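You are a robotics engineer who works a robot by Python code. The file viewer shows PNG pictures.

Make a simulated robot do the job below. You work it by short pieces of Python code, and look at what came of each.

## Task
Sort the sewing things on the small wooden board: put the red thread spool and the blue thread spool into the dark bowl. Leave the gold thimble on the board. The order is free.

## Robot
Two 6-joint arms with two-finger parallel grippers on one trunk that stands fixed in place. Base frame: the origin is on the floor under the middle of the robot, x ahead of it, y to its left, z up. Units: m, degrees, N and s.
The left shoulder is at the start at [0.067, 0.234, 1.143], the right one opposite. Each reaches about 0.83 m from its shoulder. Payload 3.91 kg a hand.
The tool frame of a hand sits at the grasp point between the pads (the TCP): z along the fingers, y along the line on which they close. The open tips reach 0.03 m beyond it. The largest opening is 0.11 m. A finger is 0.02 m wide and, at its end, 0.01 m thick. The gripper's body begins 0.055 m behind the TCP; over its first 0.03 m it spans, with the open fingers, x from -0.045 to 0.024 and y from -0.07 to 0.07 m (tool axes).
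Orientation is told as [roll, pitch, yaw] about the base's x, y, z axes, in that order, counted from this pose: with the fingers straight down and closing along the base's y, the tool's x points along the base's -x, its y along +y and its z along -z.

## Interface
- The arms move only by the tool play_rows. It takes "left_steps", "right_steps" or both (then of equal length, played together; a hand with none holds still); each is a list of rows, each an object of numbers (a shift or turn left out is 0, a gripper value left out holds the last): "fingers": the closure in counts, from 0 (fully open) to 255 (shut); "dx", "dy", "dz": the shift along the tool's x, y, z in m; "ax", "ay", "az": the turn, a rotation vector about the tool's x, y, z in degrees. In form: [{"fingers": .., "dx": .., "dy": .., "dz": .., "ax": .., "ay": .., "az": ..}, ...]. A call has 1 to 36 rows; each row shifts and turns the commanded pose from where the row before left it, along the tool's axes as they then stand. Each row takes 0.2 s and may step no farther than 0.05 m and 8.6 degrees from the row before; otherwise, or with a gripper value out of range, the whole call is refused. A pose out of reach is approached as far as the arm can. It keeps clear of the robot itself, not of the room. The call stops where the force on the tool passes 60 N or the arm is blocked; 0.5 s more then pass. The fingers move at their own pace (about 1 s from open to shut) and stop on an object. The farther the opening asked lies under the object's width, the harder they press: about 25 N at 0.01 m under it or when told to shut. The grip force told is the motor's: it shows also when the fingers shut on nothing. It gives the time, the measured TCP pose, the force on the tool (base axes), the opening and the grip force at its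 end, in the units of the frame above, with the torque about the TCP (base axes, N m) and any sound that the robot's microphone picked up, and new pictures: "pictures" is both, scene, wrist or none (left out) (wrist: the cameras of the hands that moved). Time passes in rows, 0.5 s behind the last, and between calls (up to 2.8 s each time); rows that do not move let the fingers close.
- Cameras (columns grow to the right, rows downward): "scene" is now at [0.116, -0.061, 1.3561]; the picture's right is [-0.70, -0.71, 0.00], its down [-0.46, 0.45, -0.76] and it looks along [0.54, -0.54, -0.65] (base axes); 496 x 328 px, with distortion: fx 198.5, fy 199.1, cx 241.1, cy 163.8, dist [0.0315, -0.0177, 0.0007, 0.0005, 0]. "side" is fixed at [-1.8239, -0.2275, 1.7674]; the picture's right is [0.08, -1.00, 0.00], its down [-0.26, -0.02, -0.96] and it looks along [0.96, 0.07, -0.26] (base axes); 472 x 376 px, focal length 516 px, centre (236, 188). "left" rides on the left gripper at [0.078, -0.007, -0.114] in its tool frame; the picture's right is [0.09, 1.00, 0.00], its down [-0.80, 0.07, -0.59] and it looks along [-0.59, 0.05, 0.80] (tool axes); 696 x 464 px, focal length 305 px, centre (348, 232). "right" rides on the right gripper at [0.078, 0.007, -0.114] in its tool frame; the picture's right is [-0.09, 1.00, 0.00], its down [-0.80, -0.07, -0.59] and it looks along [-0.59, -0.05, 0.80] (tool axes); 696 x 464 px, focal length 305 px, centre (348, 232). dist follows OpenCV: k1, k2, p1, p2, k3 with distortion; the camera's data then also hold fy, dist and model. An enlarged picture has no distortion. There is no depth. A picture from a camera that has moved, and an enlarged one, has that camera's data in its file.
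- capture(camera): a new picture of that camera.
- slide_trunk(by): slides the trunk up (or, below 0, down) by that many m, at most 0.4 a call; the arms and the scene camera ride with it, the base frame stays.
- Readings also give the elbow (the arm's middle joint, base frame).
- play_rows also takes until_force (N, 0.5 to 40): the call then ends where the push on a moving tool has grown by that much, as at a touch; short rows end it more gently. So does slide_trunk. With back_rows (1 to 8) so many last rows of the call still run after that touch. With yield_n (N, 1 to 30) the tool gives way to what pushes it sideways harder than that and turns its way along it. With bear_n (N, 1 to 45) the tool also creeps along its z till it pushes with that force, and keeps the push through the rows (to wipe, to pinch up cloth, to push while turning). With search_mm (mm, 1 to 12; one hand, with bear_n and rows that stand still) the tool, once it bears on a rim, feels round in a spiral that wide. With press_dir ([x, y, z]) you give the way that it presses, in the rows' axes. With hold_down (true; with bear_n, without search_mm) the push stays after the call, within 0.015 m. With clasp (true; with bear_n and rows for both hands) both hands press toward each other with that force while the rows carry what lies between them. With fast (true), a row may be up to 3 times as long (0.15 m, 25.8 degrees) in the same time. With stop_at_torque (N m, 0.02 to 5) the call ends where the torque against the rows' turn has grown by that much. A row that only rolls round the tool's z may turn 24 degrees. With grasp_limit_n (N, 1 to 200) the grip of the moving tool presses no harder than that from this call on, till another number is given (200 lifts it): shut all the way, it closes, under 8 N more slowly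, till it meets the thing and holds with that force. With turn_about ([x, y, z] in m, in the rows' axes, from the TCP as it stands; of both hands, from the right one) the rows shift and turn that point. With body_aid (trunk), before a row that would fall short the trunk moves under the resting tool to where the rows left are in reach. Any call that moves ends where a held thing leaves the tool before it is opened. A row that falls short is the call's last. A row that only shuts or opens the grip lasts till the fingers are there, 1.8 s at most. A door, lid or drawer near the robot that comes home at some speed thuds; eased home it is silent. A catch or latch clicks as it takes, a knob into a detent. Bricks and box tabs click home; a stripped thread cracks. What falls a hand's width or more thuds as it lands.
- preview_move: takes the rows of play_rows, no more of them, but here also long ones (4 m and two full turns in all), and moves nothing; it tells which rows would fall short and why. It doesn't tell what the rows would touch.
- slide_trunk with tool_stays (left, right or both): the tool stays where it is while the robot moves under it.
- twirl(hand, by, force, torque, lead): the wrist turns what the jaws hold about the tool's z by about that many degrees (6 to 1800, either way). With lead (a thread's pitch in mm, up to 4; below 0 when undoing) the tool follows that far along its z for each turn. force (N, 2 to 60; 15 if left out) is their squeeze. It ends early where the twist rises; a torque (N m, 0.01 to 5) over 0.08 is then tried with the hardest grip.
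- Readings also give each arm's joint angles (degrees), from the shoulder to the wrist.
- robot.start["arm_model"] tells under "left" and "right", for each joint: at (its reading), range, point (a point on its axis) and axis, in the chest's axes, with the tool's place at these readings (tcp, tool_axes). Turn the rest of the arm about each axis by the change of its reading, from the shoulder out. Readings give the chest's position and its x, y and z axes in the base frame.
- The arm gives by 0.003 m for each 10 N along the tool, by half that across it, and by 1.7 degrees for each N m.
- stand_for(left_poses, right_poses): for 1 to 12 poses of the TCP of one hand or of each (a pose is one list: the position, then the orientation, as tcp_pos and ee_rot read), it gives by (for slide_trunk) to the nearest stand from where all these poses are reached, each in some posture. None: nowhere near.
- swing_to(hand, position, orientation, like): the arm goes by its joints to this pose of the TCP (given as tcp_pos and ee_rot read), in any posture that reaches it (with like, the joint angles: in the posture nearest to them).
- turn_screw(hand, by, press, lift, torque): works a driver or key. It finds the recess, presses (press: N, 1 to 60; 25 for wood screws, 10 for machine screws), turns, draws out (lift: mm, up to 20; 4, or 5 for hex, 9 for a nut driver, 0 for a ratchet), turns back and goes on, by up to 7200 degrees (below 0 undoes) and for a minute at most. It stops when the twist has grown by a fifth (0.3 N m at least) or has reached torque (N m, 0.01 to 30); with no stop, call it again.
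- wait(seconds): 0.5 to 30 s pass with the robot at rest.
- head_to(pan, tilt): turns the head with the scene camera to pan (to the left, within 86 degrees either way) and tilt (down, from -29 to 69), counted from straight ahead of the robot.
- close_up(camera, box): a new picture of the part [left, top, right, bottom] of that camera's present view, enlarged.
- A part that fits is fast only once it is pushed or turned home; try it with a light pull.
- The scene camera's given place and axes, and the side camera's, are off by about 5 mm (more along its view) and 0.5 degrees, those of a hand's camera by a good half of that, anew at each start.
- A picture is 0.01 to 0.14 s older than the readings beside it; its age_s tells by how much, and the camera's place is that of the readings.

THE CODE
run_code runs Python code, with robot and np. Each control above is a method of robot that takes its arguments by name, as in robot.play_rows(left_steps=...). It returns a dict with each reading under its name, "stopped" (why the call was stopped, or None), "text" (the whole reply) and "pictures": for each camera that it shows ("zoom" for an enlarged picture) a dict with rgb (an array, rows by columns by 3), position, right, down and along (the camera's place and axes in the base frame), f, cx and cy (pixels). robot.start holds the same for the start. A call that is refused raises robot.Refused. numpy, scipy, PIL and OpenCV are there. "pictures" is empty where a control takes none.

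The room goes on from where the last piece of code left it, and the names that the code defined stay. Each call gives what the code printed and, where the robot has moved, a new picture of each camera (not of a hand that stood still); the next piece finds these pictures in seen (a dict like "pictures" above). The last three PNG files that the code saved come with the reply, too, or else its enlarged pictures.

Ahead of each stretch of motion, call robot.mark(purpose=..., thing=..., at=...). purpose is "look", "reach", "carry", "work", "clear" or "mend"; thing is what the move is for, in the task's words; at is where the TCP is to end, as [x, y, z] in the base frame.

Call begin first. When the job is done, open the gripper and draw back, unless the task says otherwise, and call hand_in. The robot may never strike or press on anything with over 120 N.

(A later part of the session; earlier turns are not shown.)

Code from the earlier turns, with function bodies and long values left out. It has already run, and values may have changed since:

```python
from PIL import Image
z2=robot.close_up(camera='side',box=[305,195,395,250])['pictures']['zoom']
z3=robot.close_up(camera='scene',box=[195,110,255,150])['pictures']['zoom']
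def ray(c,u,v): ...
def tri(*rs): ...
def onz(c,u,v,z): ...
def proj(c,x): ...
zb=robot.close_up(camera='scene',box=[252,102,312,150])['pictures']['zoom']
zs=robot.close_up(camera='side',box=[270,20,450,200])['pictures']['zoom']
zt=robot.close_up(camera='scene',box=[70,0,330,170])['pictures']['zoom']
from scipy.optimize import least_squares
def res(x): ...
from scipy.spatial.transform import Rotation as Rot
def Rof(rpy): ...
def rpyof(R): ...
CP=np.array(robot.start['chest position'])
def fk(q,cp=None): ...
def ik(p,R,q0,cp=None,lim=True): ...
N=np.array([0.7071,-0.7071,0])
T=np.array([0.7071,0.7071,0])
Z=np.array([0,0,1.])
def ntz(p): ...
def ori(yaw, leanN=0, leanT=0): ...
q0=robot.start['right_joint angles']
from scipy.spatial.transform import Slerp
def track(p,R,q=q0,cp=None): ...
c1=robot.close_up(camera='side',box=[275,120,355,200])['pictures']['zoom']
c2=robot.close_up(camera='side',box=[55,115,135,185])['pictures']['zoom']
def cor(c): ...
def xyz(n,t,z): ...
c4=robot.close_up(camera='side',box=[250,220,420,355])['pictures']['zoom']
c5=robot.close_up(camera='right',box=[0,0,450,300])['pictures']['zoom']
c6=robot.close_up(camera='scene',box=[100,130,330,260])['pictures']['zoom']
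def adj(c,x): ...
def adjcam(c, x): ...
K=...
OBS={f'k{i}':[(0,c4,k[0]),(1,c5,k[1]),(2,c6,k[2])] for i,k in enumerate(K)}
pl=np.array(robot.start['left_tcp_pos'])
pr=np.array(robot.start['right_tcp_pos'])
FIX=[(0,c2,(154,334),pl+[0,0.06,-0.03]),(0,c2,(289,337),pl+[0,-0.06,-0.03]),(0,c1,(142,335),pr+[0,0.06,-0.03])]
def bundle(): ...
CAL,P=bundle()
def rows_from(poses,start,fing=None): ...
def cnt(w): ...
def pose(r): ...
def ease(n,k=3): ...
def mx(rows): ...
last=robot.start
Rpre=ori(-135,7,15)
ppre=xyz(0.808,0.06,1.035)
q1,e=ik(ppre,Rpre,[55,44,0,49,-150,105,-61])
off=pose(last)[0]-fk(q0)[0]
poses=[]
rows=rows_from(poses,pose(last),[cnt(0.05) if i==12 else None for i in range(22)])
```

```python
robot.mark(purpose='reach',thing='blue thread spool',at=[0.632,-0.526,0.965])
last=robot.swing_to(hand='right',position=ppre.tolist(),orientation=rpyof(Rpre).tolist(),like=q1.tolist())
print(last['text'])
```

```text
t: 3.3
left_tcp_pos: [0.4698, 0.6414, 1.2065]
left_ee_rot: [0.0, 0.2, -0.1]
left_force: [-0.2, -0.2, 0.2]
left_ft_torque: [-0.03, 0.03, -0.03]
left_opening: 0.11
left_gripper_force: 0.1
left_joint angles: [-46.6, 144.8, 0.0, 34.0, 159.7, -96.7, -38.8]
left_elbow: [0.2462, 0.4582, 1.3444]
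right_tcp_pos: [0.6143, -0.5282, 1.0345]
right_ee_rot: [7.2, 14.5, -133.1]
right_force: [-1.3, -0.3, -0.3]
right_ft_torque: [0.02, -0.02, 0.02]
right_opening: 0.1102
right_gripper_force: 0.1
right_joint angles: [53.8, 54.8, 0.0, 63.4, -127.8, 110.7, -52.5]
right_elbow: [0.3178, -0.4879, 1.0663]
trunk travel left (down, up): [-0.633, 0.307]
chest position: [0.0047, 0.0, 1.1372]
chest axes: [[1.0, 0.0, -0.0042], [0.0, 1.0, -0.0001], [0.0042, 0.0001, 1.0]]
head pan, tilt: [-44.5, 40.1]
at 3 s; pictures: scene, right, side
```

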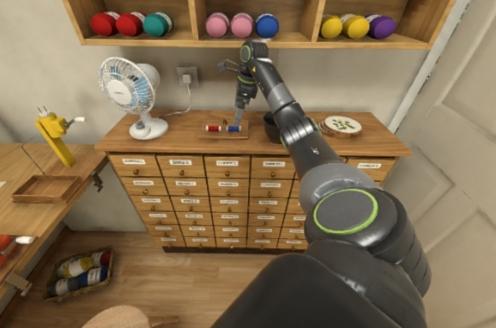

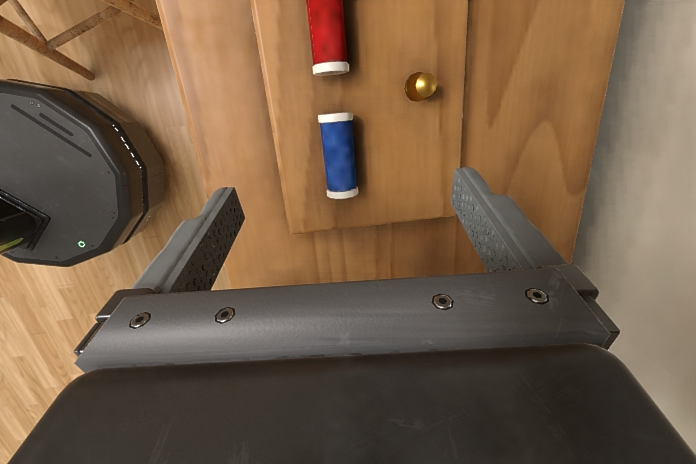

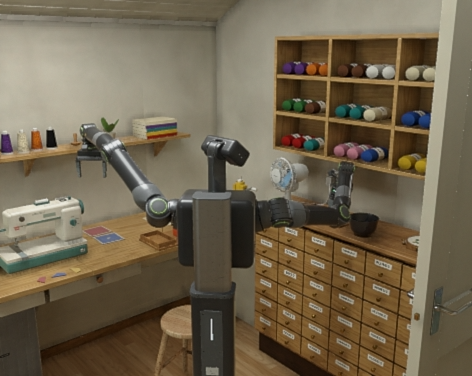

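```python
h0=seen['right']
h1=robot.close_up(camera='right',box=[190,40,500,250])['pictures']['zoom']
s1=robot.close_up(camera='scene',box=[195,95,265,145])['pictures']['zoom']
d1=robot.close_up(camera='side',box=[300,160,390,240])['pictures']['zoom']
p,R=pose(last)
for j,c in ((1,h1),(2,s1),(0,d1)):
    cc=adjcam(c,CAL[j]);print(c['f'],{n:proj(cc,P[n]) for n in ('red','blue','thimble','board')})
    print('tips',[proj(cc,p+R@[0,s_*0.06,0.03]) for s_ in (1,-1)])
```

```text
674.6 {'red': array([318.1527, -56.4575]), 'blue': array([349.4995, 244.735 ]), 'thimble': array([529.5379,  91.168 ]), 'board': array([247.7529, 420.5832])}
tips [array([603.6399, 308.9842]), array([100.7897, 350.918 ])]
1293.7 {'red': array([141.0402, 217.3708]), 'blue': array([270.7756, 219.1338]), 'thimble': array([214.6662, 173.9911]), 'board': array([367.6205, 274.8777])}
tips [array([291.7937,  77.0019]), array([285.4309, 196.886 ])]
2427.7 {'red': array([133.8215, 260.043 ]), 'blue': array([193.0387, 278.7765]), 'thimble': array([199.1621, 260.2454]), 'board': array([212.2635, 313.0911])}
tips [array([236.8936, 209.3973]), array([163.1643, 245.0325])]
at 3 s; pictures: 018_zoom.png, 019_zoom.png, 020_zoom.png
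```

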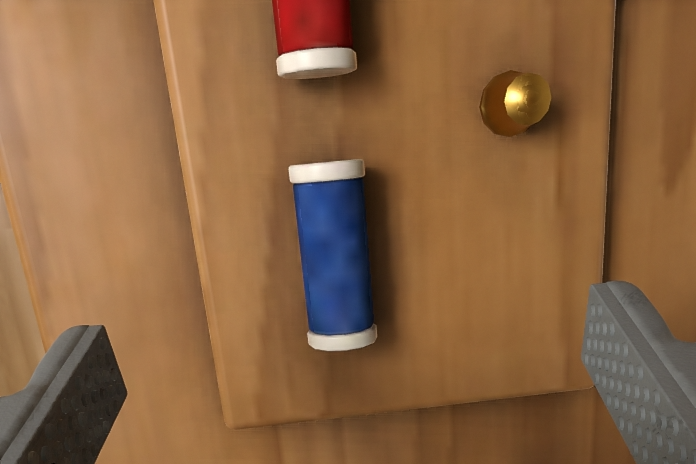

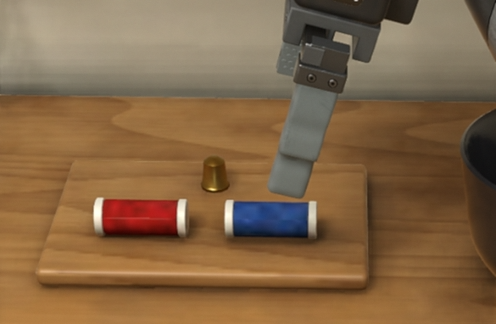

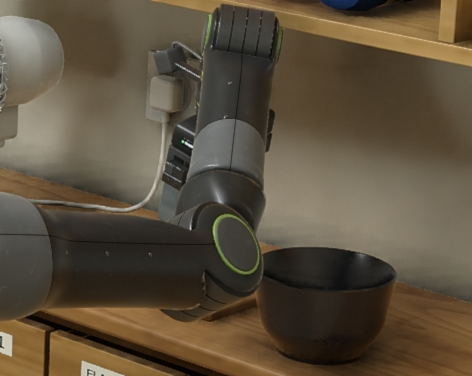

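```python
OBS['blueA']=[(1,h1,(326,164)),(2,z3,(258,153)),(2,s1,(224,218))]
OBS['blueB']=[(1,h1,(342,337)),(2,z3,(372,154)),(2,s1,(317,220)),(0,z2,(184,178))]
OBS['redB']=[(1,h1,(317,70)),(2,z3,(211,152)),(2,s1,(187,218)),(0,z2,(118,157))]
OBS['thbase']=[(1,h1,(510,103)),(2,z3,(245,110)),(2,s1,(215,185))]
OBS['board']=[(1,h1,(230,426)),(2,z3,(435,222)),(0,z2,(183,210))]
FIX+=[(2,s1,(287,195),p+R@[0,-0.065,0.03]),(1,h1,(116,360),p+R@[0,-0.055,0.03]),(1,h1,(587,320),p+R@[0,0.055,0.03])]
CAL,P=bundle()
for j,c,uv,x in FIX: print(proj(adjcam(c,CAL[j]),x)-uv)
H=adjcam(h1,CAL[1]);print('flange dia',76/H['f']*((P['blueA']-H['position'])@H['along']),'len',np.linalg.norm(P['blueA']-P['blueB']))
rim=[(adjcam(zb,CAL[2]),u) for u in [(114,103),(130,77),(170,60),(230,54),(290,62),(320,72),(125,133),(165,160),(240,176),(305,172)]]+[(adjcam(z2,CAL[0]),u) for u in [(228,154),(250,140),(300,135),(360,145),(390,166),(365,181),(310,185),(255,174)]]
s=least_squares(res,[0.5,-0.64,1.0,0.07]);print('bowl',s.x,ntz(s.x[:3]),np.round(s.fun,4));BOWL=s.x[:3]
S=adjcam(z3,CAL[2]);print('board bottom corner',ntz(onz(S,433,240,0.921)),ntz(onz(S,433,240,0.918)))
Zb=adjcam(zb,CAL[2]);print('foot',[np.linalg.norm((onz(Zb,*u,0.921)-BOWL)[:2]) for u in [(225,283),(180,274),(270,275)]])
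```

```text
rms 0.6317003907090945 
 [[ 0.0011 -0.0019 -0.0007 -0.0005 -0.0049  0.002 ]
 [ 0.001  -0.0024  0.0031 -0.0024  0.0054  0.0044]
 [-0.0021 -0.0008 -0.0036 -0.014  -0.0032 -0.004 ]]
k0 [ 0.3079 -0.687   0.7988] [ 0.7035 -0.268   0.7988] [0.0017 0.0017 0.0024]
k3 [ 0.4415 -0.5555  0.7974] [ 0.705  -0.0806  0.7974] [0.0023 0.0016 0.0027]
k6 [ 0.5733 -0.4249  0.7976] [0.7059 0.1049 0.7976] [0.0033 0.0015 0.0031]
k9 [ 0.7024 -0.2942  0.6789] [0.7047 0.2886 0.6789] [0.0045 0.0016 0.0039]
k11 [ 0.4438 -0.5568  0.4371] [ 0.7075 -0.0799  0.4371] [0.003  0.0019 0.0035]
red [ 0.6884 -0.4626  0.9422] [0.8139 0.1596 0.9422] [0.0022 0.0014 0.0018]
blue [ 0.6332 -0.52    0.941 ] [0.8154 0.0801 0.941 ] [0.0018 0.0014 0.0017]
thimble [ 0.702  -0.5337  0.9391] [0.8738 0.119  0.9391] [0.0022 0.0015 0.0018]
board [ 0.561  -0.5307  0.9294] [0.772  0.0214 0.9294] [0.0005 0.0005 0.0011]
div2 [ 0.5103 -0.7386  1.2109] [ 0.8831 -0.1614  1.2109] [0.0035 0.0031 0.0021]
blueA [ 0.6517 -0.5001  0.9416] [0.8145 0.1072 0.9416] [0.0005 0.0005 0.0012]
blueB [ 0.613  -0.5388  0.9413] [0.8144 0.0525 0.9413] [0.0005 0.0005 0.0012]
redB [ 0.6691 -0.4828  0.9417] [0.8145 0.1318 0.9417] [0.0005 0.0005 0.0012]
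thbase [ 0.7032 -0.5344  0.9303] [0.8751 0.1193 0.9303] [0.0008 0.0006 0.0016]
[ 0.1511 -0.2882]
[-1.3727 -0.9755]
[ 1.5483 -1.7229]
[-2.2157 -0.0358]
[ 1.3456 -0.7821]
[-2.2779  0.6643]
flange dia 0.022900304390484138 len 0.05475338705198623
bowl [ 0.4889 -0.6281  1.0035  0.069 ] [ 0.7898 -0.0984  1.0035] [-0.     -0.0007 -0.0021 -0.0023 -0.0014 -0.0009  0.0015  0.0029  0.0016
  0.0005 -0.0017 -0.0014  0.0027  0.0027  0.0029 -0.0004 -0.0003 -0.0037]
board bottom corner [0.77   0.0221 0.921 ] [0.7745 0.022  0.918 ]
foot [np.float64(0.04667662844497199), np.float64(0.04762098280878958), np.float64(0.044237497412599115)]
at 3 s; pictures: none, as the robot has not moved
```

```python
from scipy.interpolate import CubicSpline, PchipInterpolator
def line(p1,R1,n,k=2,start=None):
    p,R=start or pose(last);sl=Slerp([0,1],Rot.from_matrix([R,R1]))
    return [(p+(p1-p)*s,sl(min(s,1)).as_matrix()) for s in ease(n,k)]
def brief(r):
    print('stopped',r['stopped'],'| ntz',ntz(np.array(r['right_tcp_pos'])))
    print('\n'.join(l for l in r['text'].split('\n') if not l.startswith(('left','head','chest axes','trunk'))))
BLUE=(P['blueA']+P['blueB'])/2
Rg=ori(-135,2,6);pg=BLUE-Rg[:,2]*0.023
rows=rows_from(line(pg,Rg,7),pose(last),[cnt(0.048)]+[None]*6);print(mx(rows))
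pv=robot.preview_move(right_steps=rows)['text'];print(pv)
if 'fall short' not in pv:
    robot.mark(purpose='reach',thing='blue thread spool',at=pg.tolist())
    last=robot.play_rows(right_steps=rows);brief(last);print(ntz(pg))
    robot.close_up(camera='scene',box=[195,100,265,146])
```

```text
(np.float64(0.0144729345411118), np.float64(1.9891228155090983))
every row is in reach
stopped None | ntz [0.8128 0.0762 0.965 ]
t: 5.1
right_tcp_pos: [0.6286, -0.5209, 0.965]
right_ee_rot: [2.0, 6.2, -134.8]
right_force: [-1.0, 0.3, 0.5]
right_ft_torque: [0.01, -0.01, 0.01]
right_opening: 0.0478
right_gripper_force: 0.1
right_joint angles: [55.3, 46.9, 0.0, 53.0, -141.1, 110.7, -57.5]
right_elbow: [0.3458, -0.4557, 1.0434]
right joints allow a turn about the tool's z of: [230.0, -110.0]
chest position: [0.0049, 0.0001, 1.1372]
[0.8136 0.0774 0.9643]
at 5 s; pictures: scene, right, side, 023_zoom.png
```

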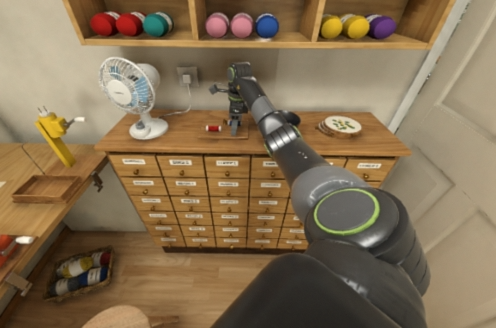

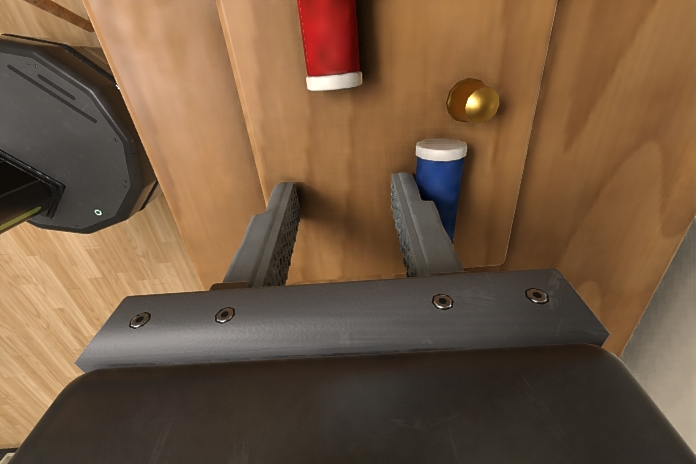

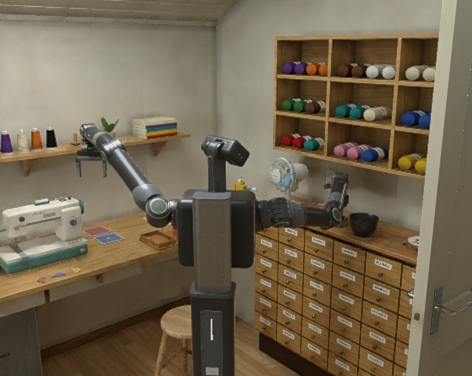

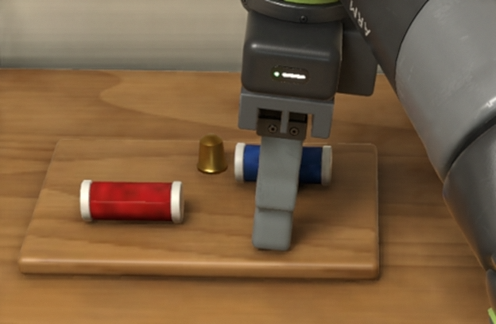

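```python
h2=seen['right']
h3=robot.capture(camera='right')['pictures']['right']
h4=robot.close_up(camera='right',box=[250,50,550,250])['pictures']['zoom']
s2=robot.close_up(camera='scene',box=[195,100,265,146])['pictures']['zoom']
h5=robot.capture(camera='right')
print(h5['text']);h5=h5['pictures']['right']
def blob(c,col):
    a=c['rgb'].astype(int)
    m=(a[...,2]>a[...,0]+35)&(a[...,2]>a[...,1]+20) if col=='b' else (a[...,0]>2.6*a[...,1])&(a[...,0]>80)
    v,u=np.nonzero(m);return len(u),u.mean(),v.mean()
for c in (h2,h3,h5): print(blob(c,'b'))
H=adjcam(h2,CAL[1])
print('blue end',ntz(onz(H,441,150,0.9414)),'red end',ntz(onz(H,334,84,0.9414)),'thimble',ntz(onz(H,469,100,0.930)),'back corner',ntz(onz(H,506,264,0.930)))
print('scene earlier',ntz(onz(adjcam(s2,CAL[2]),236,163,0.9414)))
Image.fromarray(h4['rgb']).save('a.png');Image.fromarray(s2['rgb']).save('b.png');Image.fromarray(h5['rgb']).save('c.png')
```

```text
taken
(1511, np.float64(439.6611515552614), np.float64(178.55658504301786))
(1507, np.float64(439.66954213669544), np.float64(178.52820172528203))
(1524, np.float64(439.7171916010499), np.float64(178.63057742782152))
blue end [0.8622 0.1001 0.9414] red end [0.8156 0.1325 0.9414] thimble [0.8775 0.119  0.93  ] back corner [0.9116 0.0199 0.93  ]
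scene earlier [0.8591 0.1038 0.9414]
at 5 s; pictures: a.png, b.png, c.png
```

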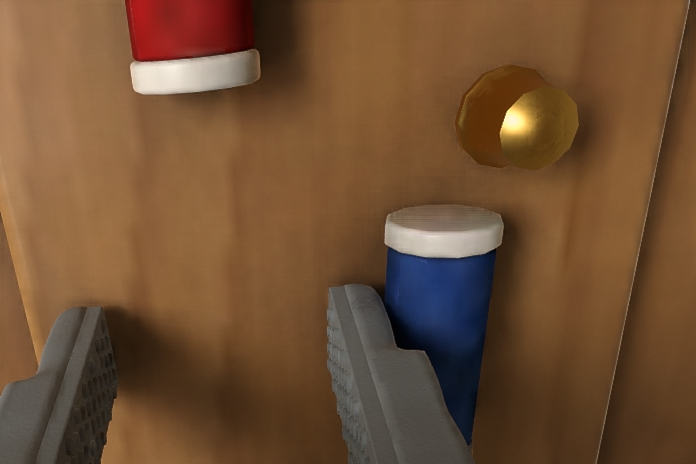

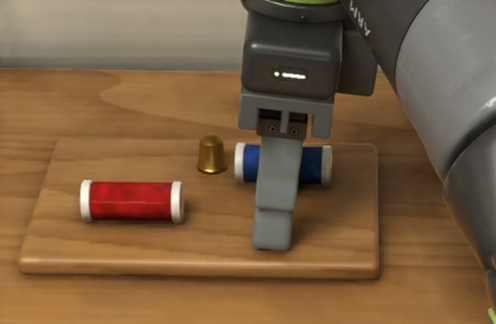

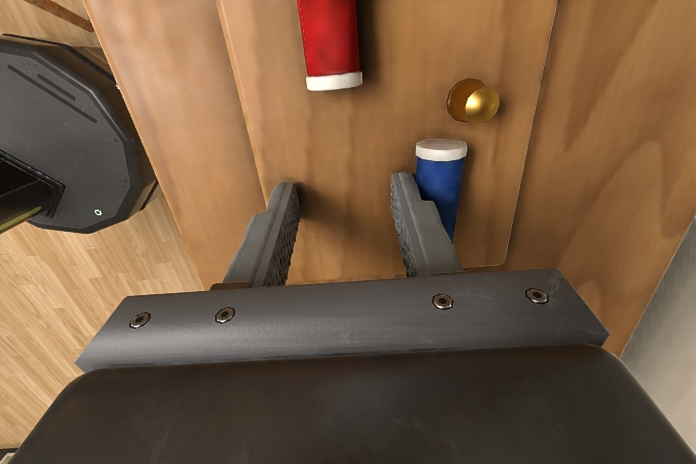

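```python
OBS['redB'].append((1,h4,(196.5,83)))
OBS['thbase']=[(1,h1,(513,103.5)),(1,h4,(507,116)),(2,z3,(245,110)),(2,s1,(215,185))]
OBS['thtop']=[(1,h1,(528,97)),(1,h4,(539,128)),(2,z3,(244,85))]
p,R=pose(last)
FIX.append((2,s2,(271,249),p+R@[0,-0.0339,0.03]))
CAL,P=bundle()
for j,c,uv,x in FIX: print(proj(adjcam(c,CAL[j]),x)-uv)
zc=P['redB'][2]
H=adjcam(h4,CAL[1]);S=adjcam(s2,CAL[2])
A=onz(H,443.5,218,zc);print('end A',ntz(A))
print('far edge',ntz(onz(H,496,254,zc)),ntz(onz(H,473,438,zc)))
print('scene',ntz(onz(S,235,163,zc)),ntz(onz(S,332,165,zc)))
Hh=adjcam(h2,CAL[1]);print('red edges',[ntz(onz(Hh,*u,zc)) for u in [(298,0),(306,75),(356,0),(359,70)]])
```

```text
rms 0.7412437254726438 
 [[ 0.0003 -0.0003 -0.0003  0.0003 -0.0046  0.0026]
 [ 0.0005 -0.0029  0.0039 -0.004   0.0072  0.007 ]
 [-0.0024 -0.0001 -0.0036 -0.0129 -0.0033 -0.0001]]
k0 [ 0.3083 -0.686   0.7982] [ 0.7031 -0.2671  0.7982] [0.0016 0.0017 0.0023]
k3 [ 0.4419 -0.5548  0.7973] [ 0.7048 -0.0799  0.7973] [0.0023 0.0016 0.0027]
k6 [ 0.5739 -0.4246  0.7977] [0.706  0.1056 0.7977] [0.0032 0.0015 0.0031]
k9 [ 0.7037 -0.2939  0.6791] [0.7054 0.2898 0.6791] [0.0044 0.0015 0.0038]
k11 [ 0.4452 -0.5558  0.4365] [ 0.7078 -0.0782  0.4365] [0.0028 0.0018 0.0034]
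red [ 0.6882 -0.4626  0.9429] [0.8137 0.1595 0.9429] [0.0022 0.0014 0.0016]
blue [ 0.6329 -0.5199  0.9416] [0.8151 0.0799 0.9416] [0.0018 0.0014 0.0014]
thimble [ 0.7015 -0.5336  0.9398] [0.8734 0.1187 0.9398] [0.0021 0.0014 0.0015]
board [ 0.5612 -0.5306  0.9295] [0.772  0.0216 0.9295] [0.0005 0.0005 0.0008]
div2 [ 0.5086 -0.7382  1.2109] [ 0.8816 -0.1623  1.2109] [0.0035 0.0031 0.002 ]
blueA [ 0.6516 -0.5002  0.9421] [0.8144 0.1071 0.9421] [0.0005 0.0005 0.0009]
blueB [ 0.6129 -0.5387  0.9415] [0.8143 0.0525 0.9415] [0.0004 0.0005 0.0008]
redB [ 0.6697 -0.4834  0.9416] [0.8154 0.1317 0.9416] [0.0004 0.0004 0.0007]
thbase [ 0.7039 -0.5357  0.9303] [0.8765 0.119  0.9303] [0.0005 0.0005 0.001 ]
thtop [ 0.7038 -0.5354  0.9459] [0.8762 0.1191 0.9459] [0.0005 0.0006 0.001 ]
[-0.0147  0.597 ]
[-1.4929 -0.1765]
[ 1.7731 -1.7775]
[-2.4532  0.3086]
[1.2891 0.5728]
[-0.1369  0.7599]
[ 1.0196 -0.3844]
end A [0.8616 0.103  0.9416]
far edge [0.8728 0.0946 0.9416] [0.8718 0.0504 0.9416]
scene [0.8596 0.1042 0.9416] [0.858  0.0471 0.9416]
red edges [array([0.8055, 0.1612, 0.9416]), array([0.8045, 0.1368, 0.9416]), array([0.8267, 0.1594, 0.9416]), array([0.8261, 0.1366, 0.9416])]
at 5 s; pictures: none, as the robot has not moved
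```

```python
def curve(way,n,k=2,start=None):
    # smooth path through waypoints [(p,R),...], even pace with eased ends
    p,R=start or pose(last);ps=np.array([ntz(p)]+[ntz(w[0]) for w in way]);Rs=[R]+[w[1] for w in way]
    u=np.r_[0,np.cumsum(np.linalg.norm(np.diff(ps,axis=0),axis=1))];u/=u[-1]
    f=PchipInterpolator(u,ps);sl=Slerp(u,Rot.from_matrix(Rs))
    return [(xyz(*f(min(s,1))),sl(min(s,1)).as_matrix()) for s in ease(n,k)]
def shelfgap(poses):
    g=[]
    for a,b in poses:
        w=ntz(a-b[:,2]*0.19);g.append(np.hypot(max(0,0.88-w[0]),max(0,1.209-w[2])))
    return min(g)
def go(poses,fing=None,mark=None,**kw):
    global last
    rows=rows_from(poses,pose(last),fing);print('max step',mx(rows),'wrist centre to shelf',shelfgap(poses))
    pv=robot.preview_move(right_steps=rows)['text'];print(pv)
    if 'fall short' in pv or shelfgap(poses)<0.06: return False
    if mark: robot.mark(purpose=mark[0],thing=mark[1],at=poses[-1][0].tolist())
    last=robot.play_rows(right_steps=rows,**kw);brief(last);print('aim',ntz(poses[-1][0]));return True
BLUE=xyz(0.861,0.0757,0.9416)
Rg=ori(-135,5,6);pg=BLUE-Rg[:,2]*0.0245
Ra=ori(-135,8,7);pa=BLUE+[0,0,0.026]-Ra[:,2]*0.03
ps=curve([(xyz(0.811,0.076,0.988),ori(-135,3,7)),(xyz(0.826,0.075,1.0),ori(-135,5,8)),(pa,Ra)],8)
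for a,b in ps: print(ntz(a+b[:,2]*0.03))
go(ps,mark=('mend','blue thread spool'))
```

```text
[0.8131 0.0795 0.94  ]
[0.8125 0.0796 0.9487]
[0.8127 0.0797 0.9594]
[0.8228 0.0794 0.9688]
[0.8348 0.0786 0.9704]
[0.8473 0.0773 0.9698]
[0.8563 0.0762 0.9686]
[0.861  0.0757 0.9676]
max step (np.float64(0.013224202498011347), np.float64(1.4228860407464252)) wrist centre to shelf 0.05546013120669277
every row is in reach
at 5 s; pictures: scene, side
```

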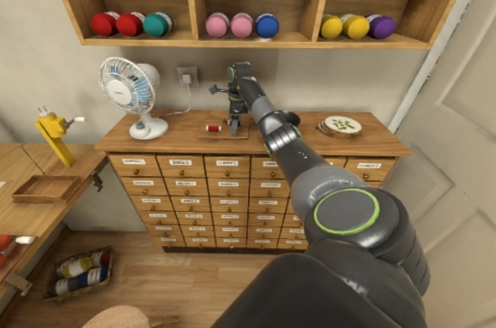

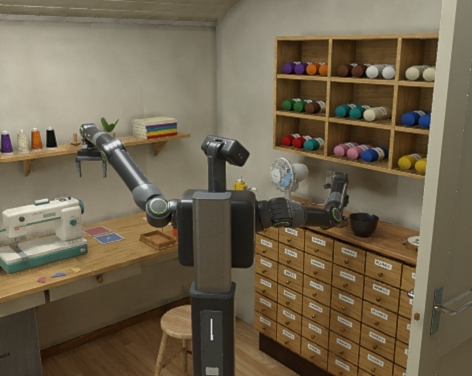

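```python
Ra=ori(-135,11,7);pa=BLUE+[0,0,0.026]-Ra[:,2]*0.03-N*0.002
ps=curve([(xyz(0.810,0.076,0.988),ori(-135,4,7)),(xyz(0.823,0.075,1.0),ori(-135,6,7)),(pa,Ra)],7)
go(ps,mark=('mend','blue thread spool'))
H=adjcam(robot.capture(camera='right')['pictures']['right'],CAL[1]);print('expected end A',proj(H,A))
robot.close_up(camera='side',box=[300,150,390,230]);
```

```text
max step (np.float64(0.014677157764807144), np.float64(2.3352244207684563)) wrist centre to shelf 0.06828412303132395
every row is in reach
stopped None | ntz [0.8544 0.0735 0.9974]
t: 7.0
right_tcp_pos: [0.6561, -0.5522, 0.9974]
right_ee_rot: [11.0, 6.9, -133.7]
right_force: [0.3, 0.5, 0.2]
right_ft_torque: [0.0, 0.02, -0.02]
right_opening: 0.0478
right_gripper_force: 0.1
right_joint angles: [60.4, 48.0, 0.0, 47.3, -146.8, 103.2, -63.1]
right_elbow: [0.3543, -0.4522, 1.073]
right joints allow a turn about the tool's z of: [230.0, -100.0]
chest position: [0.005, 0.0001, 1.1372]
aim [0.8533 0.072  0.9968]
expected end A [331.8714 133.9955]
at 7 s; pictures: scene, right, side, 034_zoom.png
```

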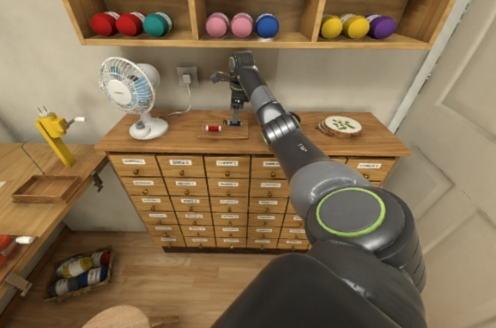

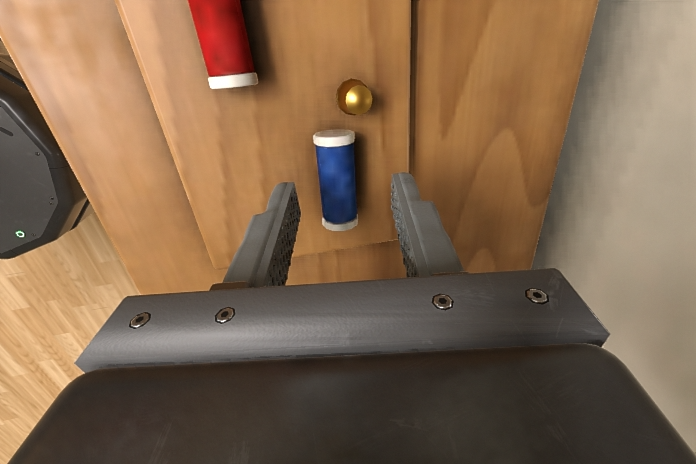

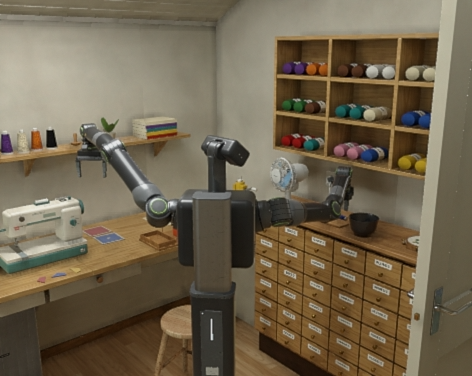

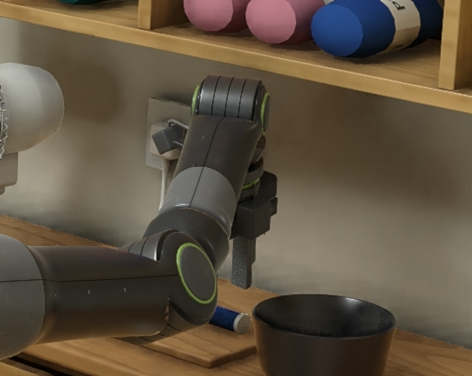

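```python
H=adjcam(seen['right'],CAL[1])
a,b=onz(H,334,134,0.9416),onz(H,340.5,224,0.9416);print(ntz(a),ntz(b))
BLUE=(a+b)/2
Rg=ori(-135,5,5);pg=BLUE-Rg[:,2]*0.0245
go(line(pg,Rg,5,k=1),mark=('reach','blue thread spool'))
```

```text
[0.8627 0.1029 0.9416] [0.8607 0.0465 0.9416]
max step (np.float64(0.007980774072215192), np.float64(1.5638142975025775)) wrist centre to shelf 0.06356225457933029
every row is in reach
stopped None | ntz [0.8593 0.0719 0.9667]
t: 8.9
right_tcp_pos: [0.6585, -0.5568, 0.9667]
right_ee_rot: [4.9, 5.1, -134.6]
right_force: [0.8, -0.6, 0.3]
right_ft_torque: [0.0, 0.01, 0.0]
right_opening: 0.0478
right_gripper_force: 0.1
right_joint angles: [65.0, 46.0, 0.0, 33.1, -150.5, 100.6, -67.8]
right_elbow: [0.3737, -0.4392, 1.0894]
right joints allow a turn about the tool's z of: [240.0, -100.0]
chest position: [0.0051, 0.0002, 1.1372]
aim [0.8596 0.0726 0.9659]
at 9 s; pictures: scene, right, side
```

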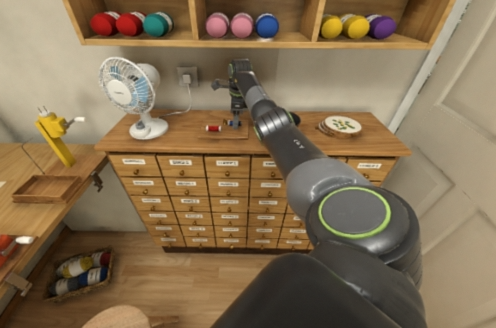

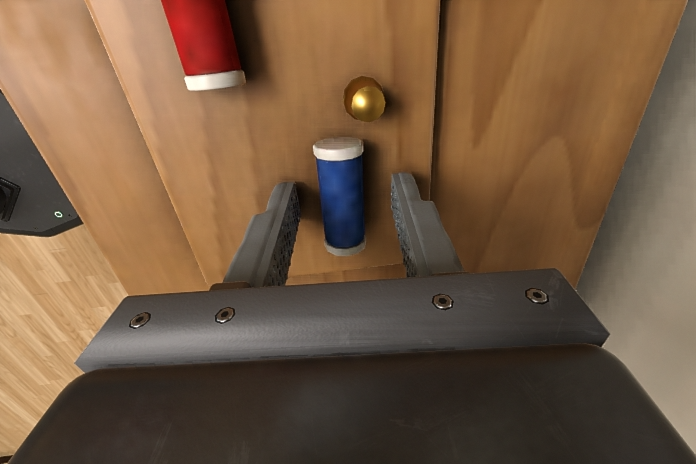

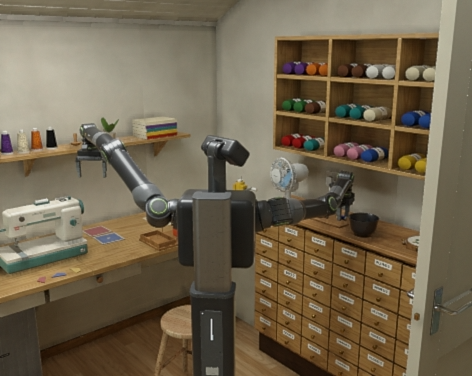

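```python
last=robot.play_rows(right_steps=[{'fingers':255}],grasp_limit_n=12);brief(last)
```

```text
stopped None | ntz [0.8591 0.0721 0.9665]
t: 11.7
right_tcp_pos: [0.6585, -0.5565, 0.9665]
right_ee_rot: [4.9, 5.0, -134.5]
right_force: [-0.9, -1.2, 1.9]
right_mean force: [0.07, 0.08, 0.29]
right_ft_torque: [0.0, -0.07, 0.01]
right_opening: 0.0214
right_gripper_force: 12.0
right_joint angles: [65.1, 45.9, 0.0, 33.0, -150.6, 100.6, -67.9]
right_elbow: [0.3765, -0.4374, 1.0905]
right joints allow a turn about the tool's z of: [240.0, -100.0]
chest position: [0.0049, 0.0002, 1.1373]
at 12 s; pictures: scene, right, side
```

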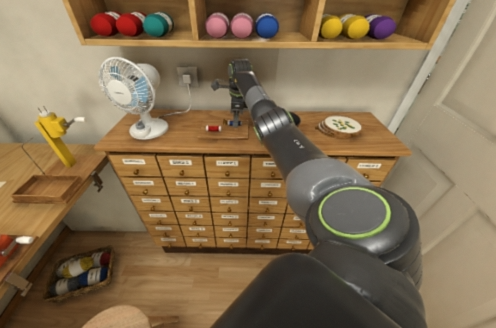

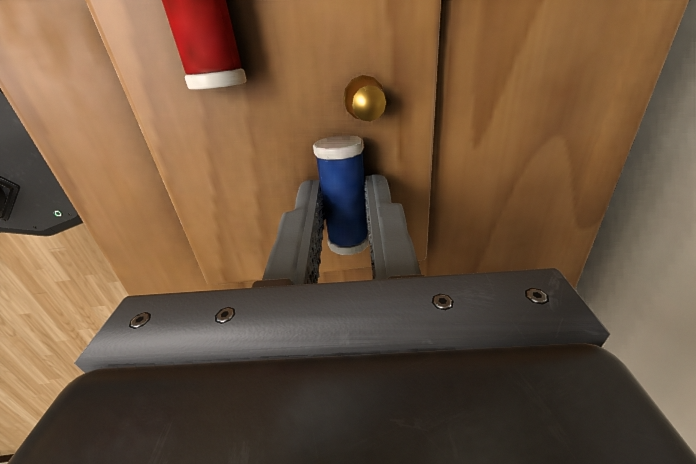

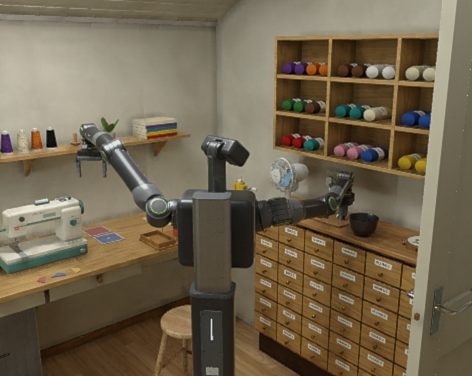

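```python
ps=curve([(xyz(0.845,0.068,0.995),ori(-135,8,7)),(xyz(0.81,0.025,1.052),ori(-135,9,12)),(xyz(0.795,-0.035,1.066),ori(-135,9,11)),(xyz(0.787,-0.102,1.05),ori(-135,7,7))],12)
q=last['right_joint angles']
for a,b in ps:
    q,e=ik(a,b,q);print(ntz(a+b[:,2]*0.025),np.round(q),round(e,4))
go(ps,mark=('carry','blue thread spool'))
s3=robot.close_up(camera='side',box=[325,180,405,245])['pictures']['zoom']
```

```text
[0.858  0.0741 0.9493] [  64.   46.    0.   35. -150.  101.  -67.] 0.0
[0.8515 0.0723 0.964 ] [  61.   47.    0.   44. -147.  104.  -64.] 0.0
[0.8407 0.0665 0.9845] [  59.   50.    0.   51. -143.  108.  -61.] 0.0
[0.8291 0.0548 1.005 ] [  57.   53.    0.   58. -137.  111.  -58.] 0.0
[0.8185 0.0395 1.0216] [  55.   56.    0.   63. -131.  112.  -55.] 0.0
[0.8107 0.022  1.0313] [  52.   60.    0.   66. -127.  113.  -54.] 0.0
[ 0.8043 -0.0013  1.0382] [  50.   63.    0.   69. -122.  113.  -53.] 0.0
[ 0.7994 -0.0264  1.0417] [  46.   67.    0.   71. -118.  113.  -52.] 0.0
[ 0.7955 -0.0504  1.0403] [  44.   70.    0.   72. -115.  112.  -53.] 0.0
[ 0.7922 -0.0746  1.0348] [  40.   74.    0.   72. -112.  112.  -54.] 0.0
[ 0.7906 -0.0908  1.029 ] [  37.   75.    0.   72. -110.  111.  -55.] 0.0
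[ 0.79   -0.0989  1.0254] [  36.   76.    0.   72. -109.  110.  -55.] 0.0
max step (np.float64(0.026547950635945027), np.float64(1.874265467605646)) wrist centre to shelf 0.06360277016139244
every row is in reach
stopped None | ntz [ 0.7862 -0.1028  1.0476]
t: 14.6
right_tcp_pos: [0.4832, -0.6286, 1.0476]
right_ee_rot: [7.1, 7.0, -134.4]
right_force: [-0.5, -0.3, -0.1]
right_ft_torque: [0.01, 0.0, 0.0]
right_opening: 0.0214
right_gripper_force: 11.8
right_joint angles: [34.4, 77.5, 0.0, 72.9, -107.9, 108.8, -54.1]
right_elbow: [0.1973, -0.566, 1.1041]
right joints allow a turn about the tool's z of: [220.0, -110.0]
chest position: [0.0032, -0.0002, 1.1383]
aim [ 0.787 -0.102  1.05 ]
at 15 s; pictures: scene, right, side, 043_zoom.png
```

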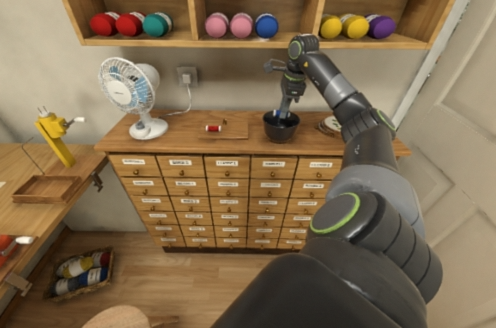

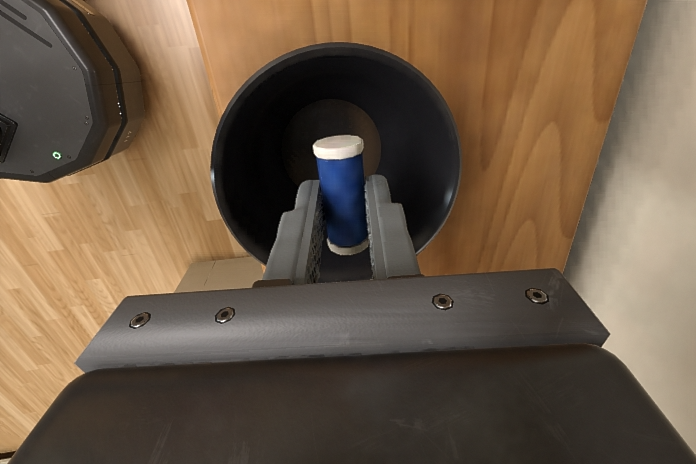

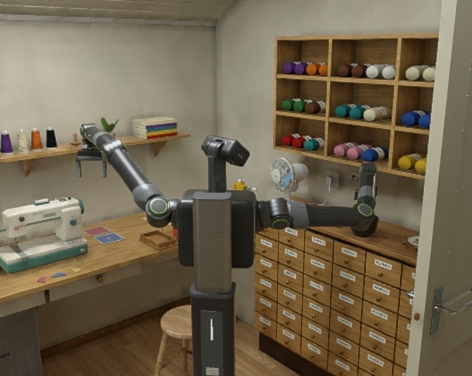

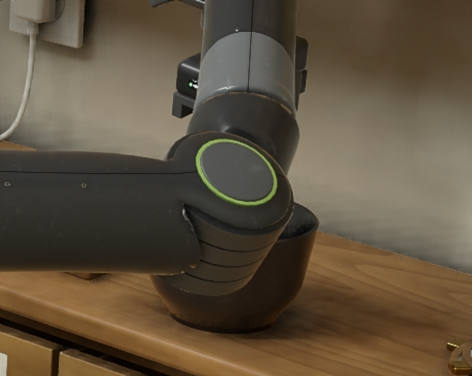

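```python
hb=seen['right'];H=adjcam(hb,CAL[1])
rim+= [(H,u) for u in [(210,175),(220,118),(260,66),(335,42),(400,57),(445,103),(461,165),(450,213),(425,247),(222,222),(245,250)]]*2
s=least_squares(res,[0.5,-0.64,1.0,0.07]);print('bowl',s.x,ntz(s.x[:3]),np.round(s.fun,4));BOWL=s.x[:3]
for z in (0.922,0.926,0.93,0.935):
    pts=[onz(H,*u,z) for u in [(284,150),(331,99),(381,146),(297,113),(368,114)]]
    print(z,[round(float(np.linalg.norm((x-BOWL)[:2])),4) for x in pts])
hz=robot.close_up(camera='right',box=[160,30,520,290])['pictures']['zoom']
Image.fromarray((255*(hz['rgb']/255.)**0.5).astype('uint8')).save('a.png')
sz=robot.close_up(camera='scene',box=[230,55,330,150])['pictures']['zoom'];Image.fromarray(sz['rgb']).save('b.png')
```

```text
bowl [ 0.489  -0.6288  1.0034  0.0692] [ 0.7904 -0.0989  1.0034] [ 0.0002 -0.0006 -0.0023 -0.0029 -0.0021 -0.0016  0.0019  0.0033  0.0019
  0.0006 -0.0011 -0.0008  0.0028  0.0022  0.002  -0.0012 -0.0007 -0.0035
 -0.0004 -0.0005  0.     -0.0006 -0.0001 -0.0004  0.0003  0.0012  0.0008
  0.0007 -0.0001 -0.0004 -0.0005  0.     -0.0006 -0.0001 -0.0004  0.0003
  0.0012  0.0008  0.0007 -0.0001]
0.922 [0.0359, 0.0372, 0.0408, 0.0367, 0.0395]
0.926 [0.0356, 0.0376, 0.04, 0.037, 0.0393]
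0.93 [0.0354, 0.0379, 0.0391, 0.0373, 0.0392]
0.935 [0.0351, 0.0384, 0.0381, 0.0377, 0.039]
at 15 s; pictures: a.png, b.png
```

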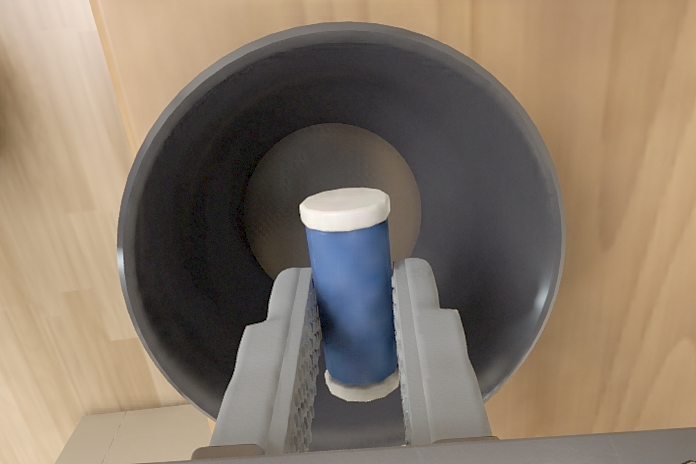

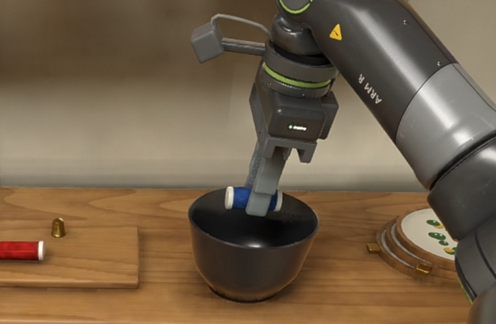

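```python
Rp=ori(-135,4,5);c=xyz(0.7904+0.017,-0.0989,0.951)
robot.mark(purpose='carry',thing='blue thread spool',at=(c-Rp[:,2]*0.025-Z*0.011).tolist())
if go(line(c-Rp[:,2]*0.025,Rp,6)) and not last['stopped']:
    p,R=pose(last)
    go([(p-Z*0.002*(i+1),R) for i in range(8)],until_force=3)
```

```text
max step (np.float64(0.018594201818125062), np.float64(0.9173880665737953)) wrist centre to shelf 0.09789550140186652
every row is in reach
stopped None | ntz [ 0.8057 -0.0987  0.9758]
t: 17.1
right_tcp_pos: [0.4999, -0.6395, 0.9758]
right_ee_rot: [4.0, 5.1, -134.8]
right_force: [0.5, 0.1, 0.1]
right_ft_torque: [0.0, -0.03, 0.0]
right_opening: 0.0214
right_gripper_force: 11.8
right_joint angles: [34.1, 69.7, 0.0, 65.5, -116.9, 106.8, -60.2]
right_elbow: [0.2163, -0.5519, 1.062]
right joints allow a turn about the tool's z of: [230.0, -110.0]
chest position: [0.0033, -0.0002, 1.1383]
aim [ 0.8056 -0.1011  0.9758]
max step (np.float64(0.0020000000000000018), np.float64(0.0)) wrist centre to shelf 0.09906969782529605
every row is in reach
stopped None | ntz [ 0.8086 -0.0998  0.962 ]
t: 19.0
right_tcp_pos: [0.5012, -0.6423, 0.962]
right_ee_rot: [4.0, 5.0, -134.8]
right_force: [-1.2, -0.9, 1.7]
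right_ft_torque: [0.01, 0.05, -0.01]
right_opening: 0.0214
right_gripper_force: 12.1
right_joint angles: [32.8, 68.9, 0.0, 65.0, -117.4, 105.1, -60.7]
right_elbow: [0.217, -0.5516, 1.0565]
right joints allow a turn about the tool's z of: [230.0, -110.0]
chest position: [0.0029, -0.0001, 1.1384]
aim [ 0.8057 -0.0987  0.9598]
at 19 s; pictures: scene, right, side
```

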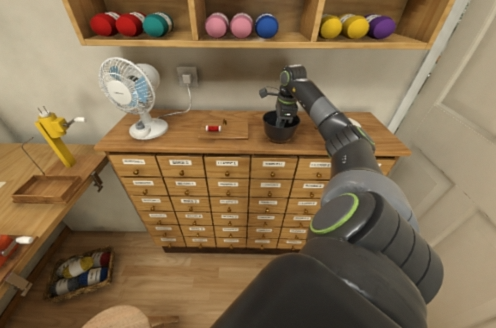

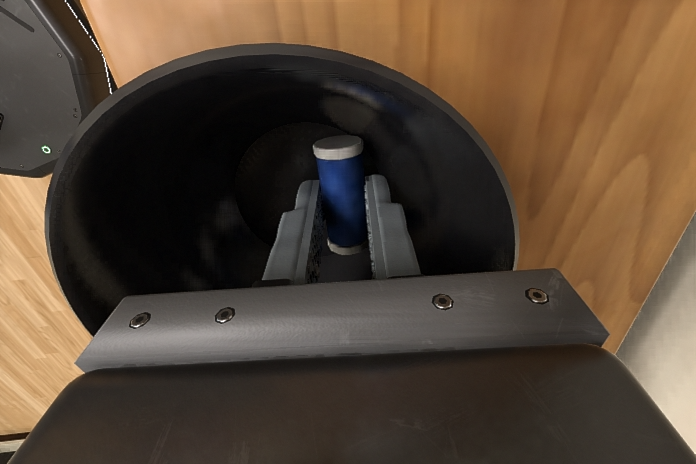

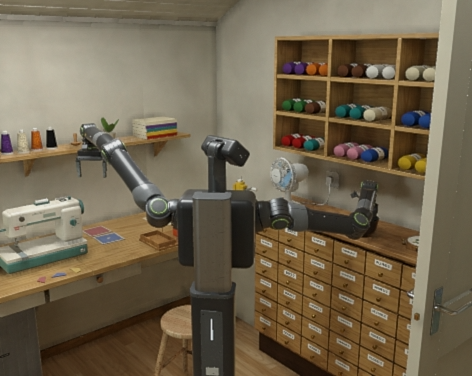

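```python
hz2=robot.close_up(camera='right',box=[180,90,450,270])['pictures']['zoom']
Image.fromarray((255*np.clip(hz2['rgb']/90.,0,1)**0.7).astype('uint8')).save('a.png')
H2=adjcam(seen['right'],CAL[1]);Hz=adjcam(hz,CAL[1])
fl=[(Hz,u) for u in [(244,205),(262,156),(332,123),(395,148),(421,205),(262,264),(412,247)]]+[(H2,u) for u in [(234,180),(300,122),(252,143),(250,226)]]
s=least_squares(lambda x:[np.linalg.norm(onz(c,*p,x[2])[:2]-x[:2])-x[3] for c,p in fl],[0.49,-0.63,0.926,0.038]);print(ntz(s.x[:3]),s.x[3],s.fun)
print('rim',[np.linalg.norm((onz(H2,*u,BOWL[2])-BOWL)[:2]) for u in [(45,220),(275,43),(520,240)]])
```

```text
[ 0.7914 -0.099   0.9281] 0.03805012625378073 [ 0.0002  0.0004 -0.0003  0.0001  0.0004 -0.0001 -0.0002  0.0003 -0.0005
 -0.0002 -0.0003]
rim [np.float64(0.06832674554481422), np.float64(0.06837489101686965), np.float64(0.07068416146362906)]
at 19 s; pictures: a.png
```

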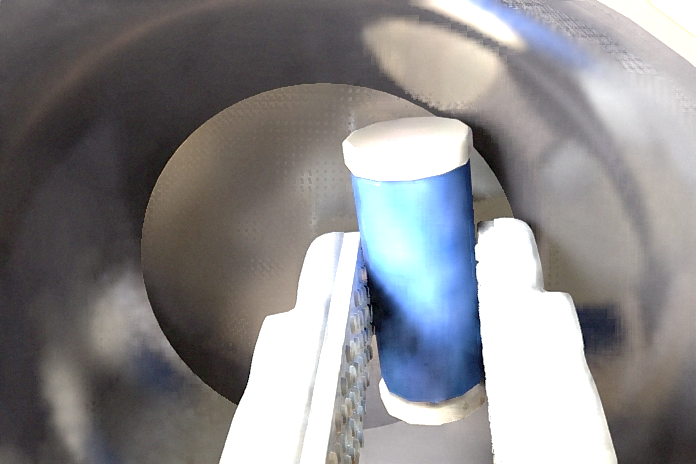

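```python
RED=xyz(0.8158,0.1593,0.9416)
robot.mark(purpose='clear',thing='blue thread spool',at=last['right_tcp_pos'])
last=robot.play_rows(right_steps=[{'fingers':round(cnt(0.029))}]);brief(last)
if not last['stopped'] and last['right_opening']>0.026:
    Ra=ori(-135,5,8);pa=RED+Z*0.028-Ra[:,2]*0.03
    ps=curve([(xyz(0.807,-0.100,0.99),ori(-135,5,6)),(xyz(0.802,-0.088,1.035),ori(-135,7,9)),(xyz(0.799,-0.045,1.056),ori(-135,8,12)),(xyz(0.804,0.07,1.038),ori(-135,7,12)),(pa,Ra)],14)
    q=last['right_joint angles']
    for a,b in ps:
        q,e=ik(a,b,q);print(ntz(a+b[:,2]*0.03),np.round(q),round(e,4))
    go(ps,[cnt(0.048) if i==5 else None for i in range(14)],mark=('reach','red thread spool'))
```

```text
stopped None | ntz [ 0.8059 -0.1005  0.9611]
t: 19.8
right_tcp_pos: [0.4988, -0.6409, 0.9611]
right_ee_rot: [3.9, 5.0, -134.7]
right_force: [-1.4, -0.7, 1.8]
right_mean force: [-1.48, -0.62, 1.34]
right_ft_torque: [-0.05, 0.03, -0.03]
right_opening: 0.029
right_gripper_force: 0.1
right_joint angles: [33.0, 68.7, 0.0, 64.9, -117.7, 105.3, -60.7]
right_elbow: [0.2175, -0.549, 1.058]
right joints allow a turn about the tool's z of: [230.0, -110.0]
chest position: [0.0028, 0.0, 1.1383]
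[ 0.8087 -0.0976  0.9407] [  34.   69.    0.   65. -118.  106.  -61.] 0.0
[ 0.8095 -0.0969  0.9592] [  35.   70.    0.   65. -117.  107.  -60.] 0.0
[ 0.8076 -0.0912  0.9886] [  37.   72.    0.   67. -114.  108.  -59.] 0.0
[ 0.805  -0.0788  1.0104] [  39.   73.    0.   68. -113.  109.  -57.] 0.0
[ 0.8032 -0.0516  1.0248] [  43.   70.    0.   69. -114.  110.  -55.] 0.0
[ 0.8031 -0.024   1.0265] [  46.   67.    0.   69. -117.  112.  -53.] 0.0
[0.8038 0.0036 1.0236] [  49.   63.    0.   68. -122.  113.  -53.] 0.0
[0.805  0.0317 1.0188] [  52.   58.    0.   66. -126.  114.  -52.] 0.0
[0.8066 0.0595 1.0128] [  55.   54.    0.   64. -131.  114.  -52.] 0.0
[0.8081 0.0858 1.0061] [  57.   51.    0.   61. -135.  113.  -53.] 0.0
[0.8102 0.1109 0.9964] [  60.   47.    0.   57. -140.  112.  -54.] 0.0
[0.8128 0.1354 0.9839] [  63.   43.    0.   51. -145.  110.  -55.] 0.0
[0.8147 0.1514 0.9745] [  65.   40.    0.   47. -148.  109.  -56.] 0.0
[0.8158 0.1593 0.9696] [  66.   39.    0.   45. -150.  107.  -57.] 0.0
max step (np.float64(0.029978029631907002), np.float64(2.1148199971260784)) wrist centre to shelf 0.0861727481654499
every row is in reach
stopped None | ntz [0.8135 0.1555 0.9979]
t: 23.6
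right_tcp_pos: [0.6852, -0.4653, 0.9979]
right_ee_rot: [5.3, 8.1, -134.0]
right_force: [0.3, 0.3, -0.3]
right_ft_torque: [0.0, 0.0, 0.03]
right_opening: 0.0484
right_gripper_force: 0.1
right_joint angles: [65.0, 39.8, 0.0, 46.4, -149.1, 107.9, -56.3]
right_elbow: [0.3921, -0.4057, 1.0729]
right joints allow a turn about the tool's z of: [220.0, -110.0]
chest position: [0.0046, 0.0005, 1.1378]
aim [0.8132 0.1551 0.9992]
at 24 s; pictures: scene, right, side
```

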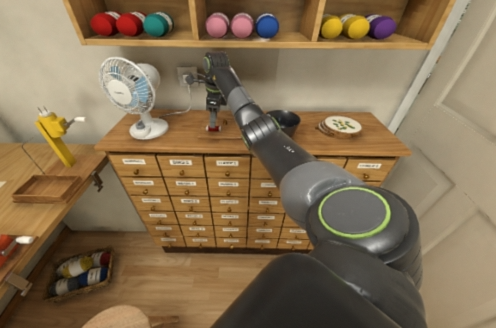

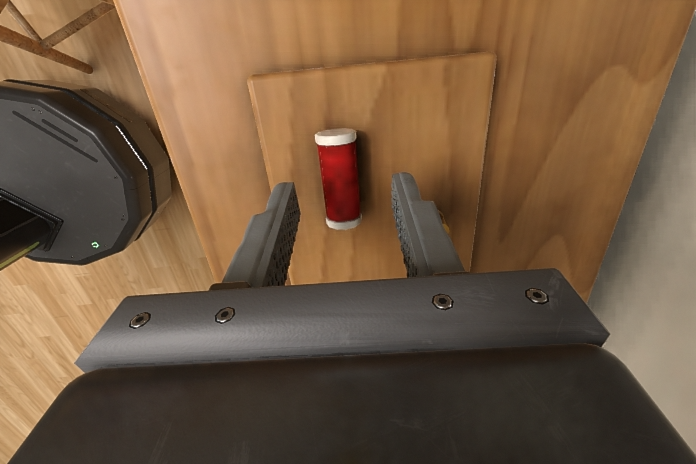

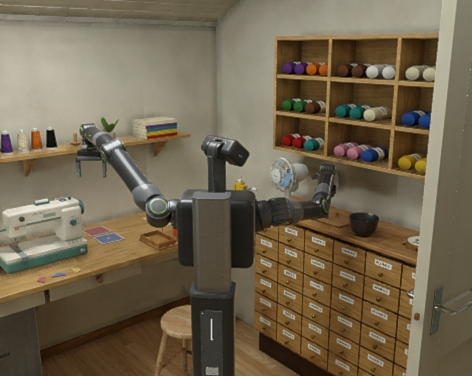

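```python
H=adjcam(seen['right'],CAL[1])
a,b=onz(H,335.5,133,0.9416),onz(H,344.5,223,0.9416);print(ntz(a),ntz(b))
RED=(a+b)/2
Rg=ori(-135,3,5);pg=RED-Rg[:,2]*0.024
go(line(pg,Rg,5,k=1),mark=('reach','red thread spool'))
```

```text
[0.8166 0.1858 0.9416] [0.8165 0.13   0.9416]
max step (np.float64(0.008118262689975788), np.float64(0.9698017323138843)) wrist centre to shelf 0.08694990753936509
every row is in reach
stopped None | ntz [0.8149 0.1557 0.9656]
t: 24.9
right_tcp_pos: [0.6863, -0.4661, 0.9656]
right_ee_rot: [3.1, 5.2, -134.8]
right_force: [0.1, 0.5, 0.1]
right_ft_torque: [0.02, 0.0, 0.0]
right_opening: 0.0484
right_gripper_force: 0.0
right_joint angles: [65.0, 38.0, 0.0, 40.9, -152.2, 105.9, -57.8]
right_elbow: [0.3951, -0.3989, 1.0702]
right joints allow a turn about the tool's z of: [230.0, -110.0]
chest position: [0.0047, 0.0005, 1.1378]
aim [0.8153 0.1558 0.9655]
at 25 s; pictures: scene, right, side
```

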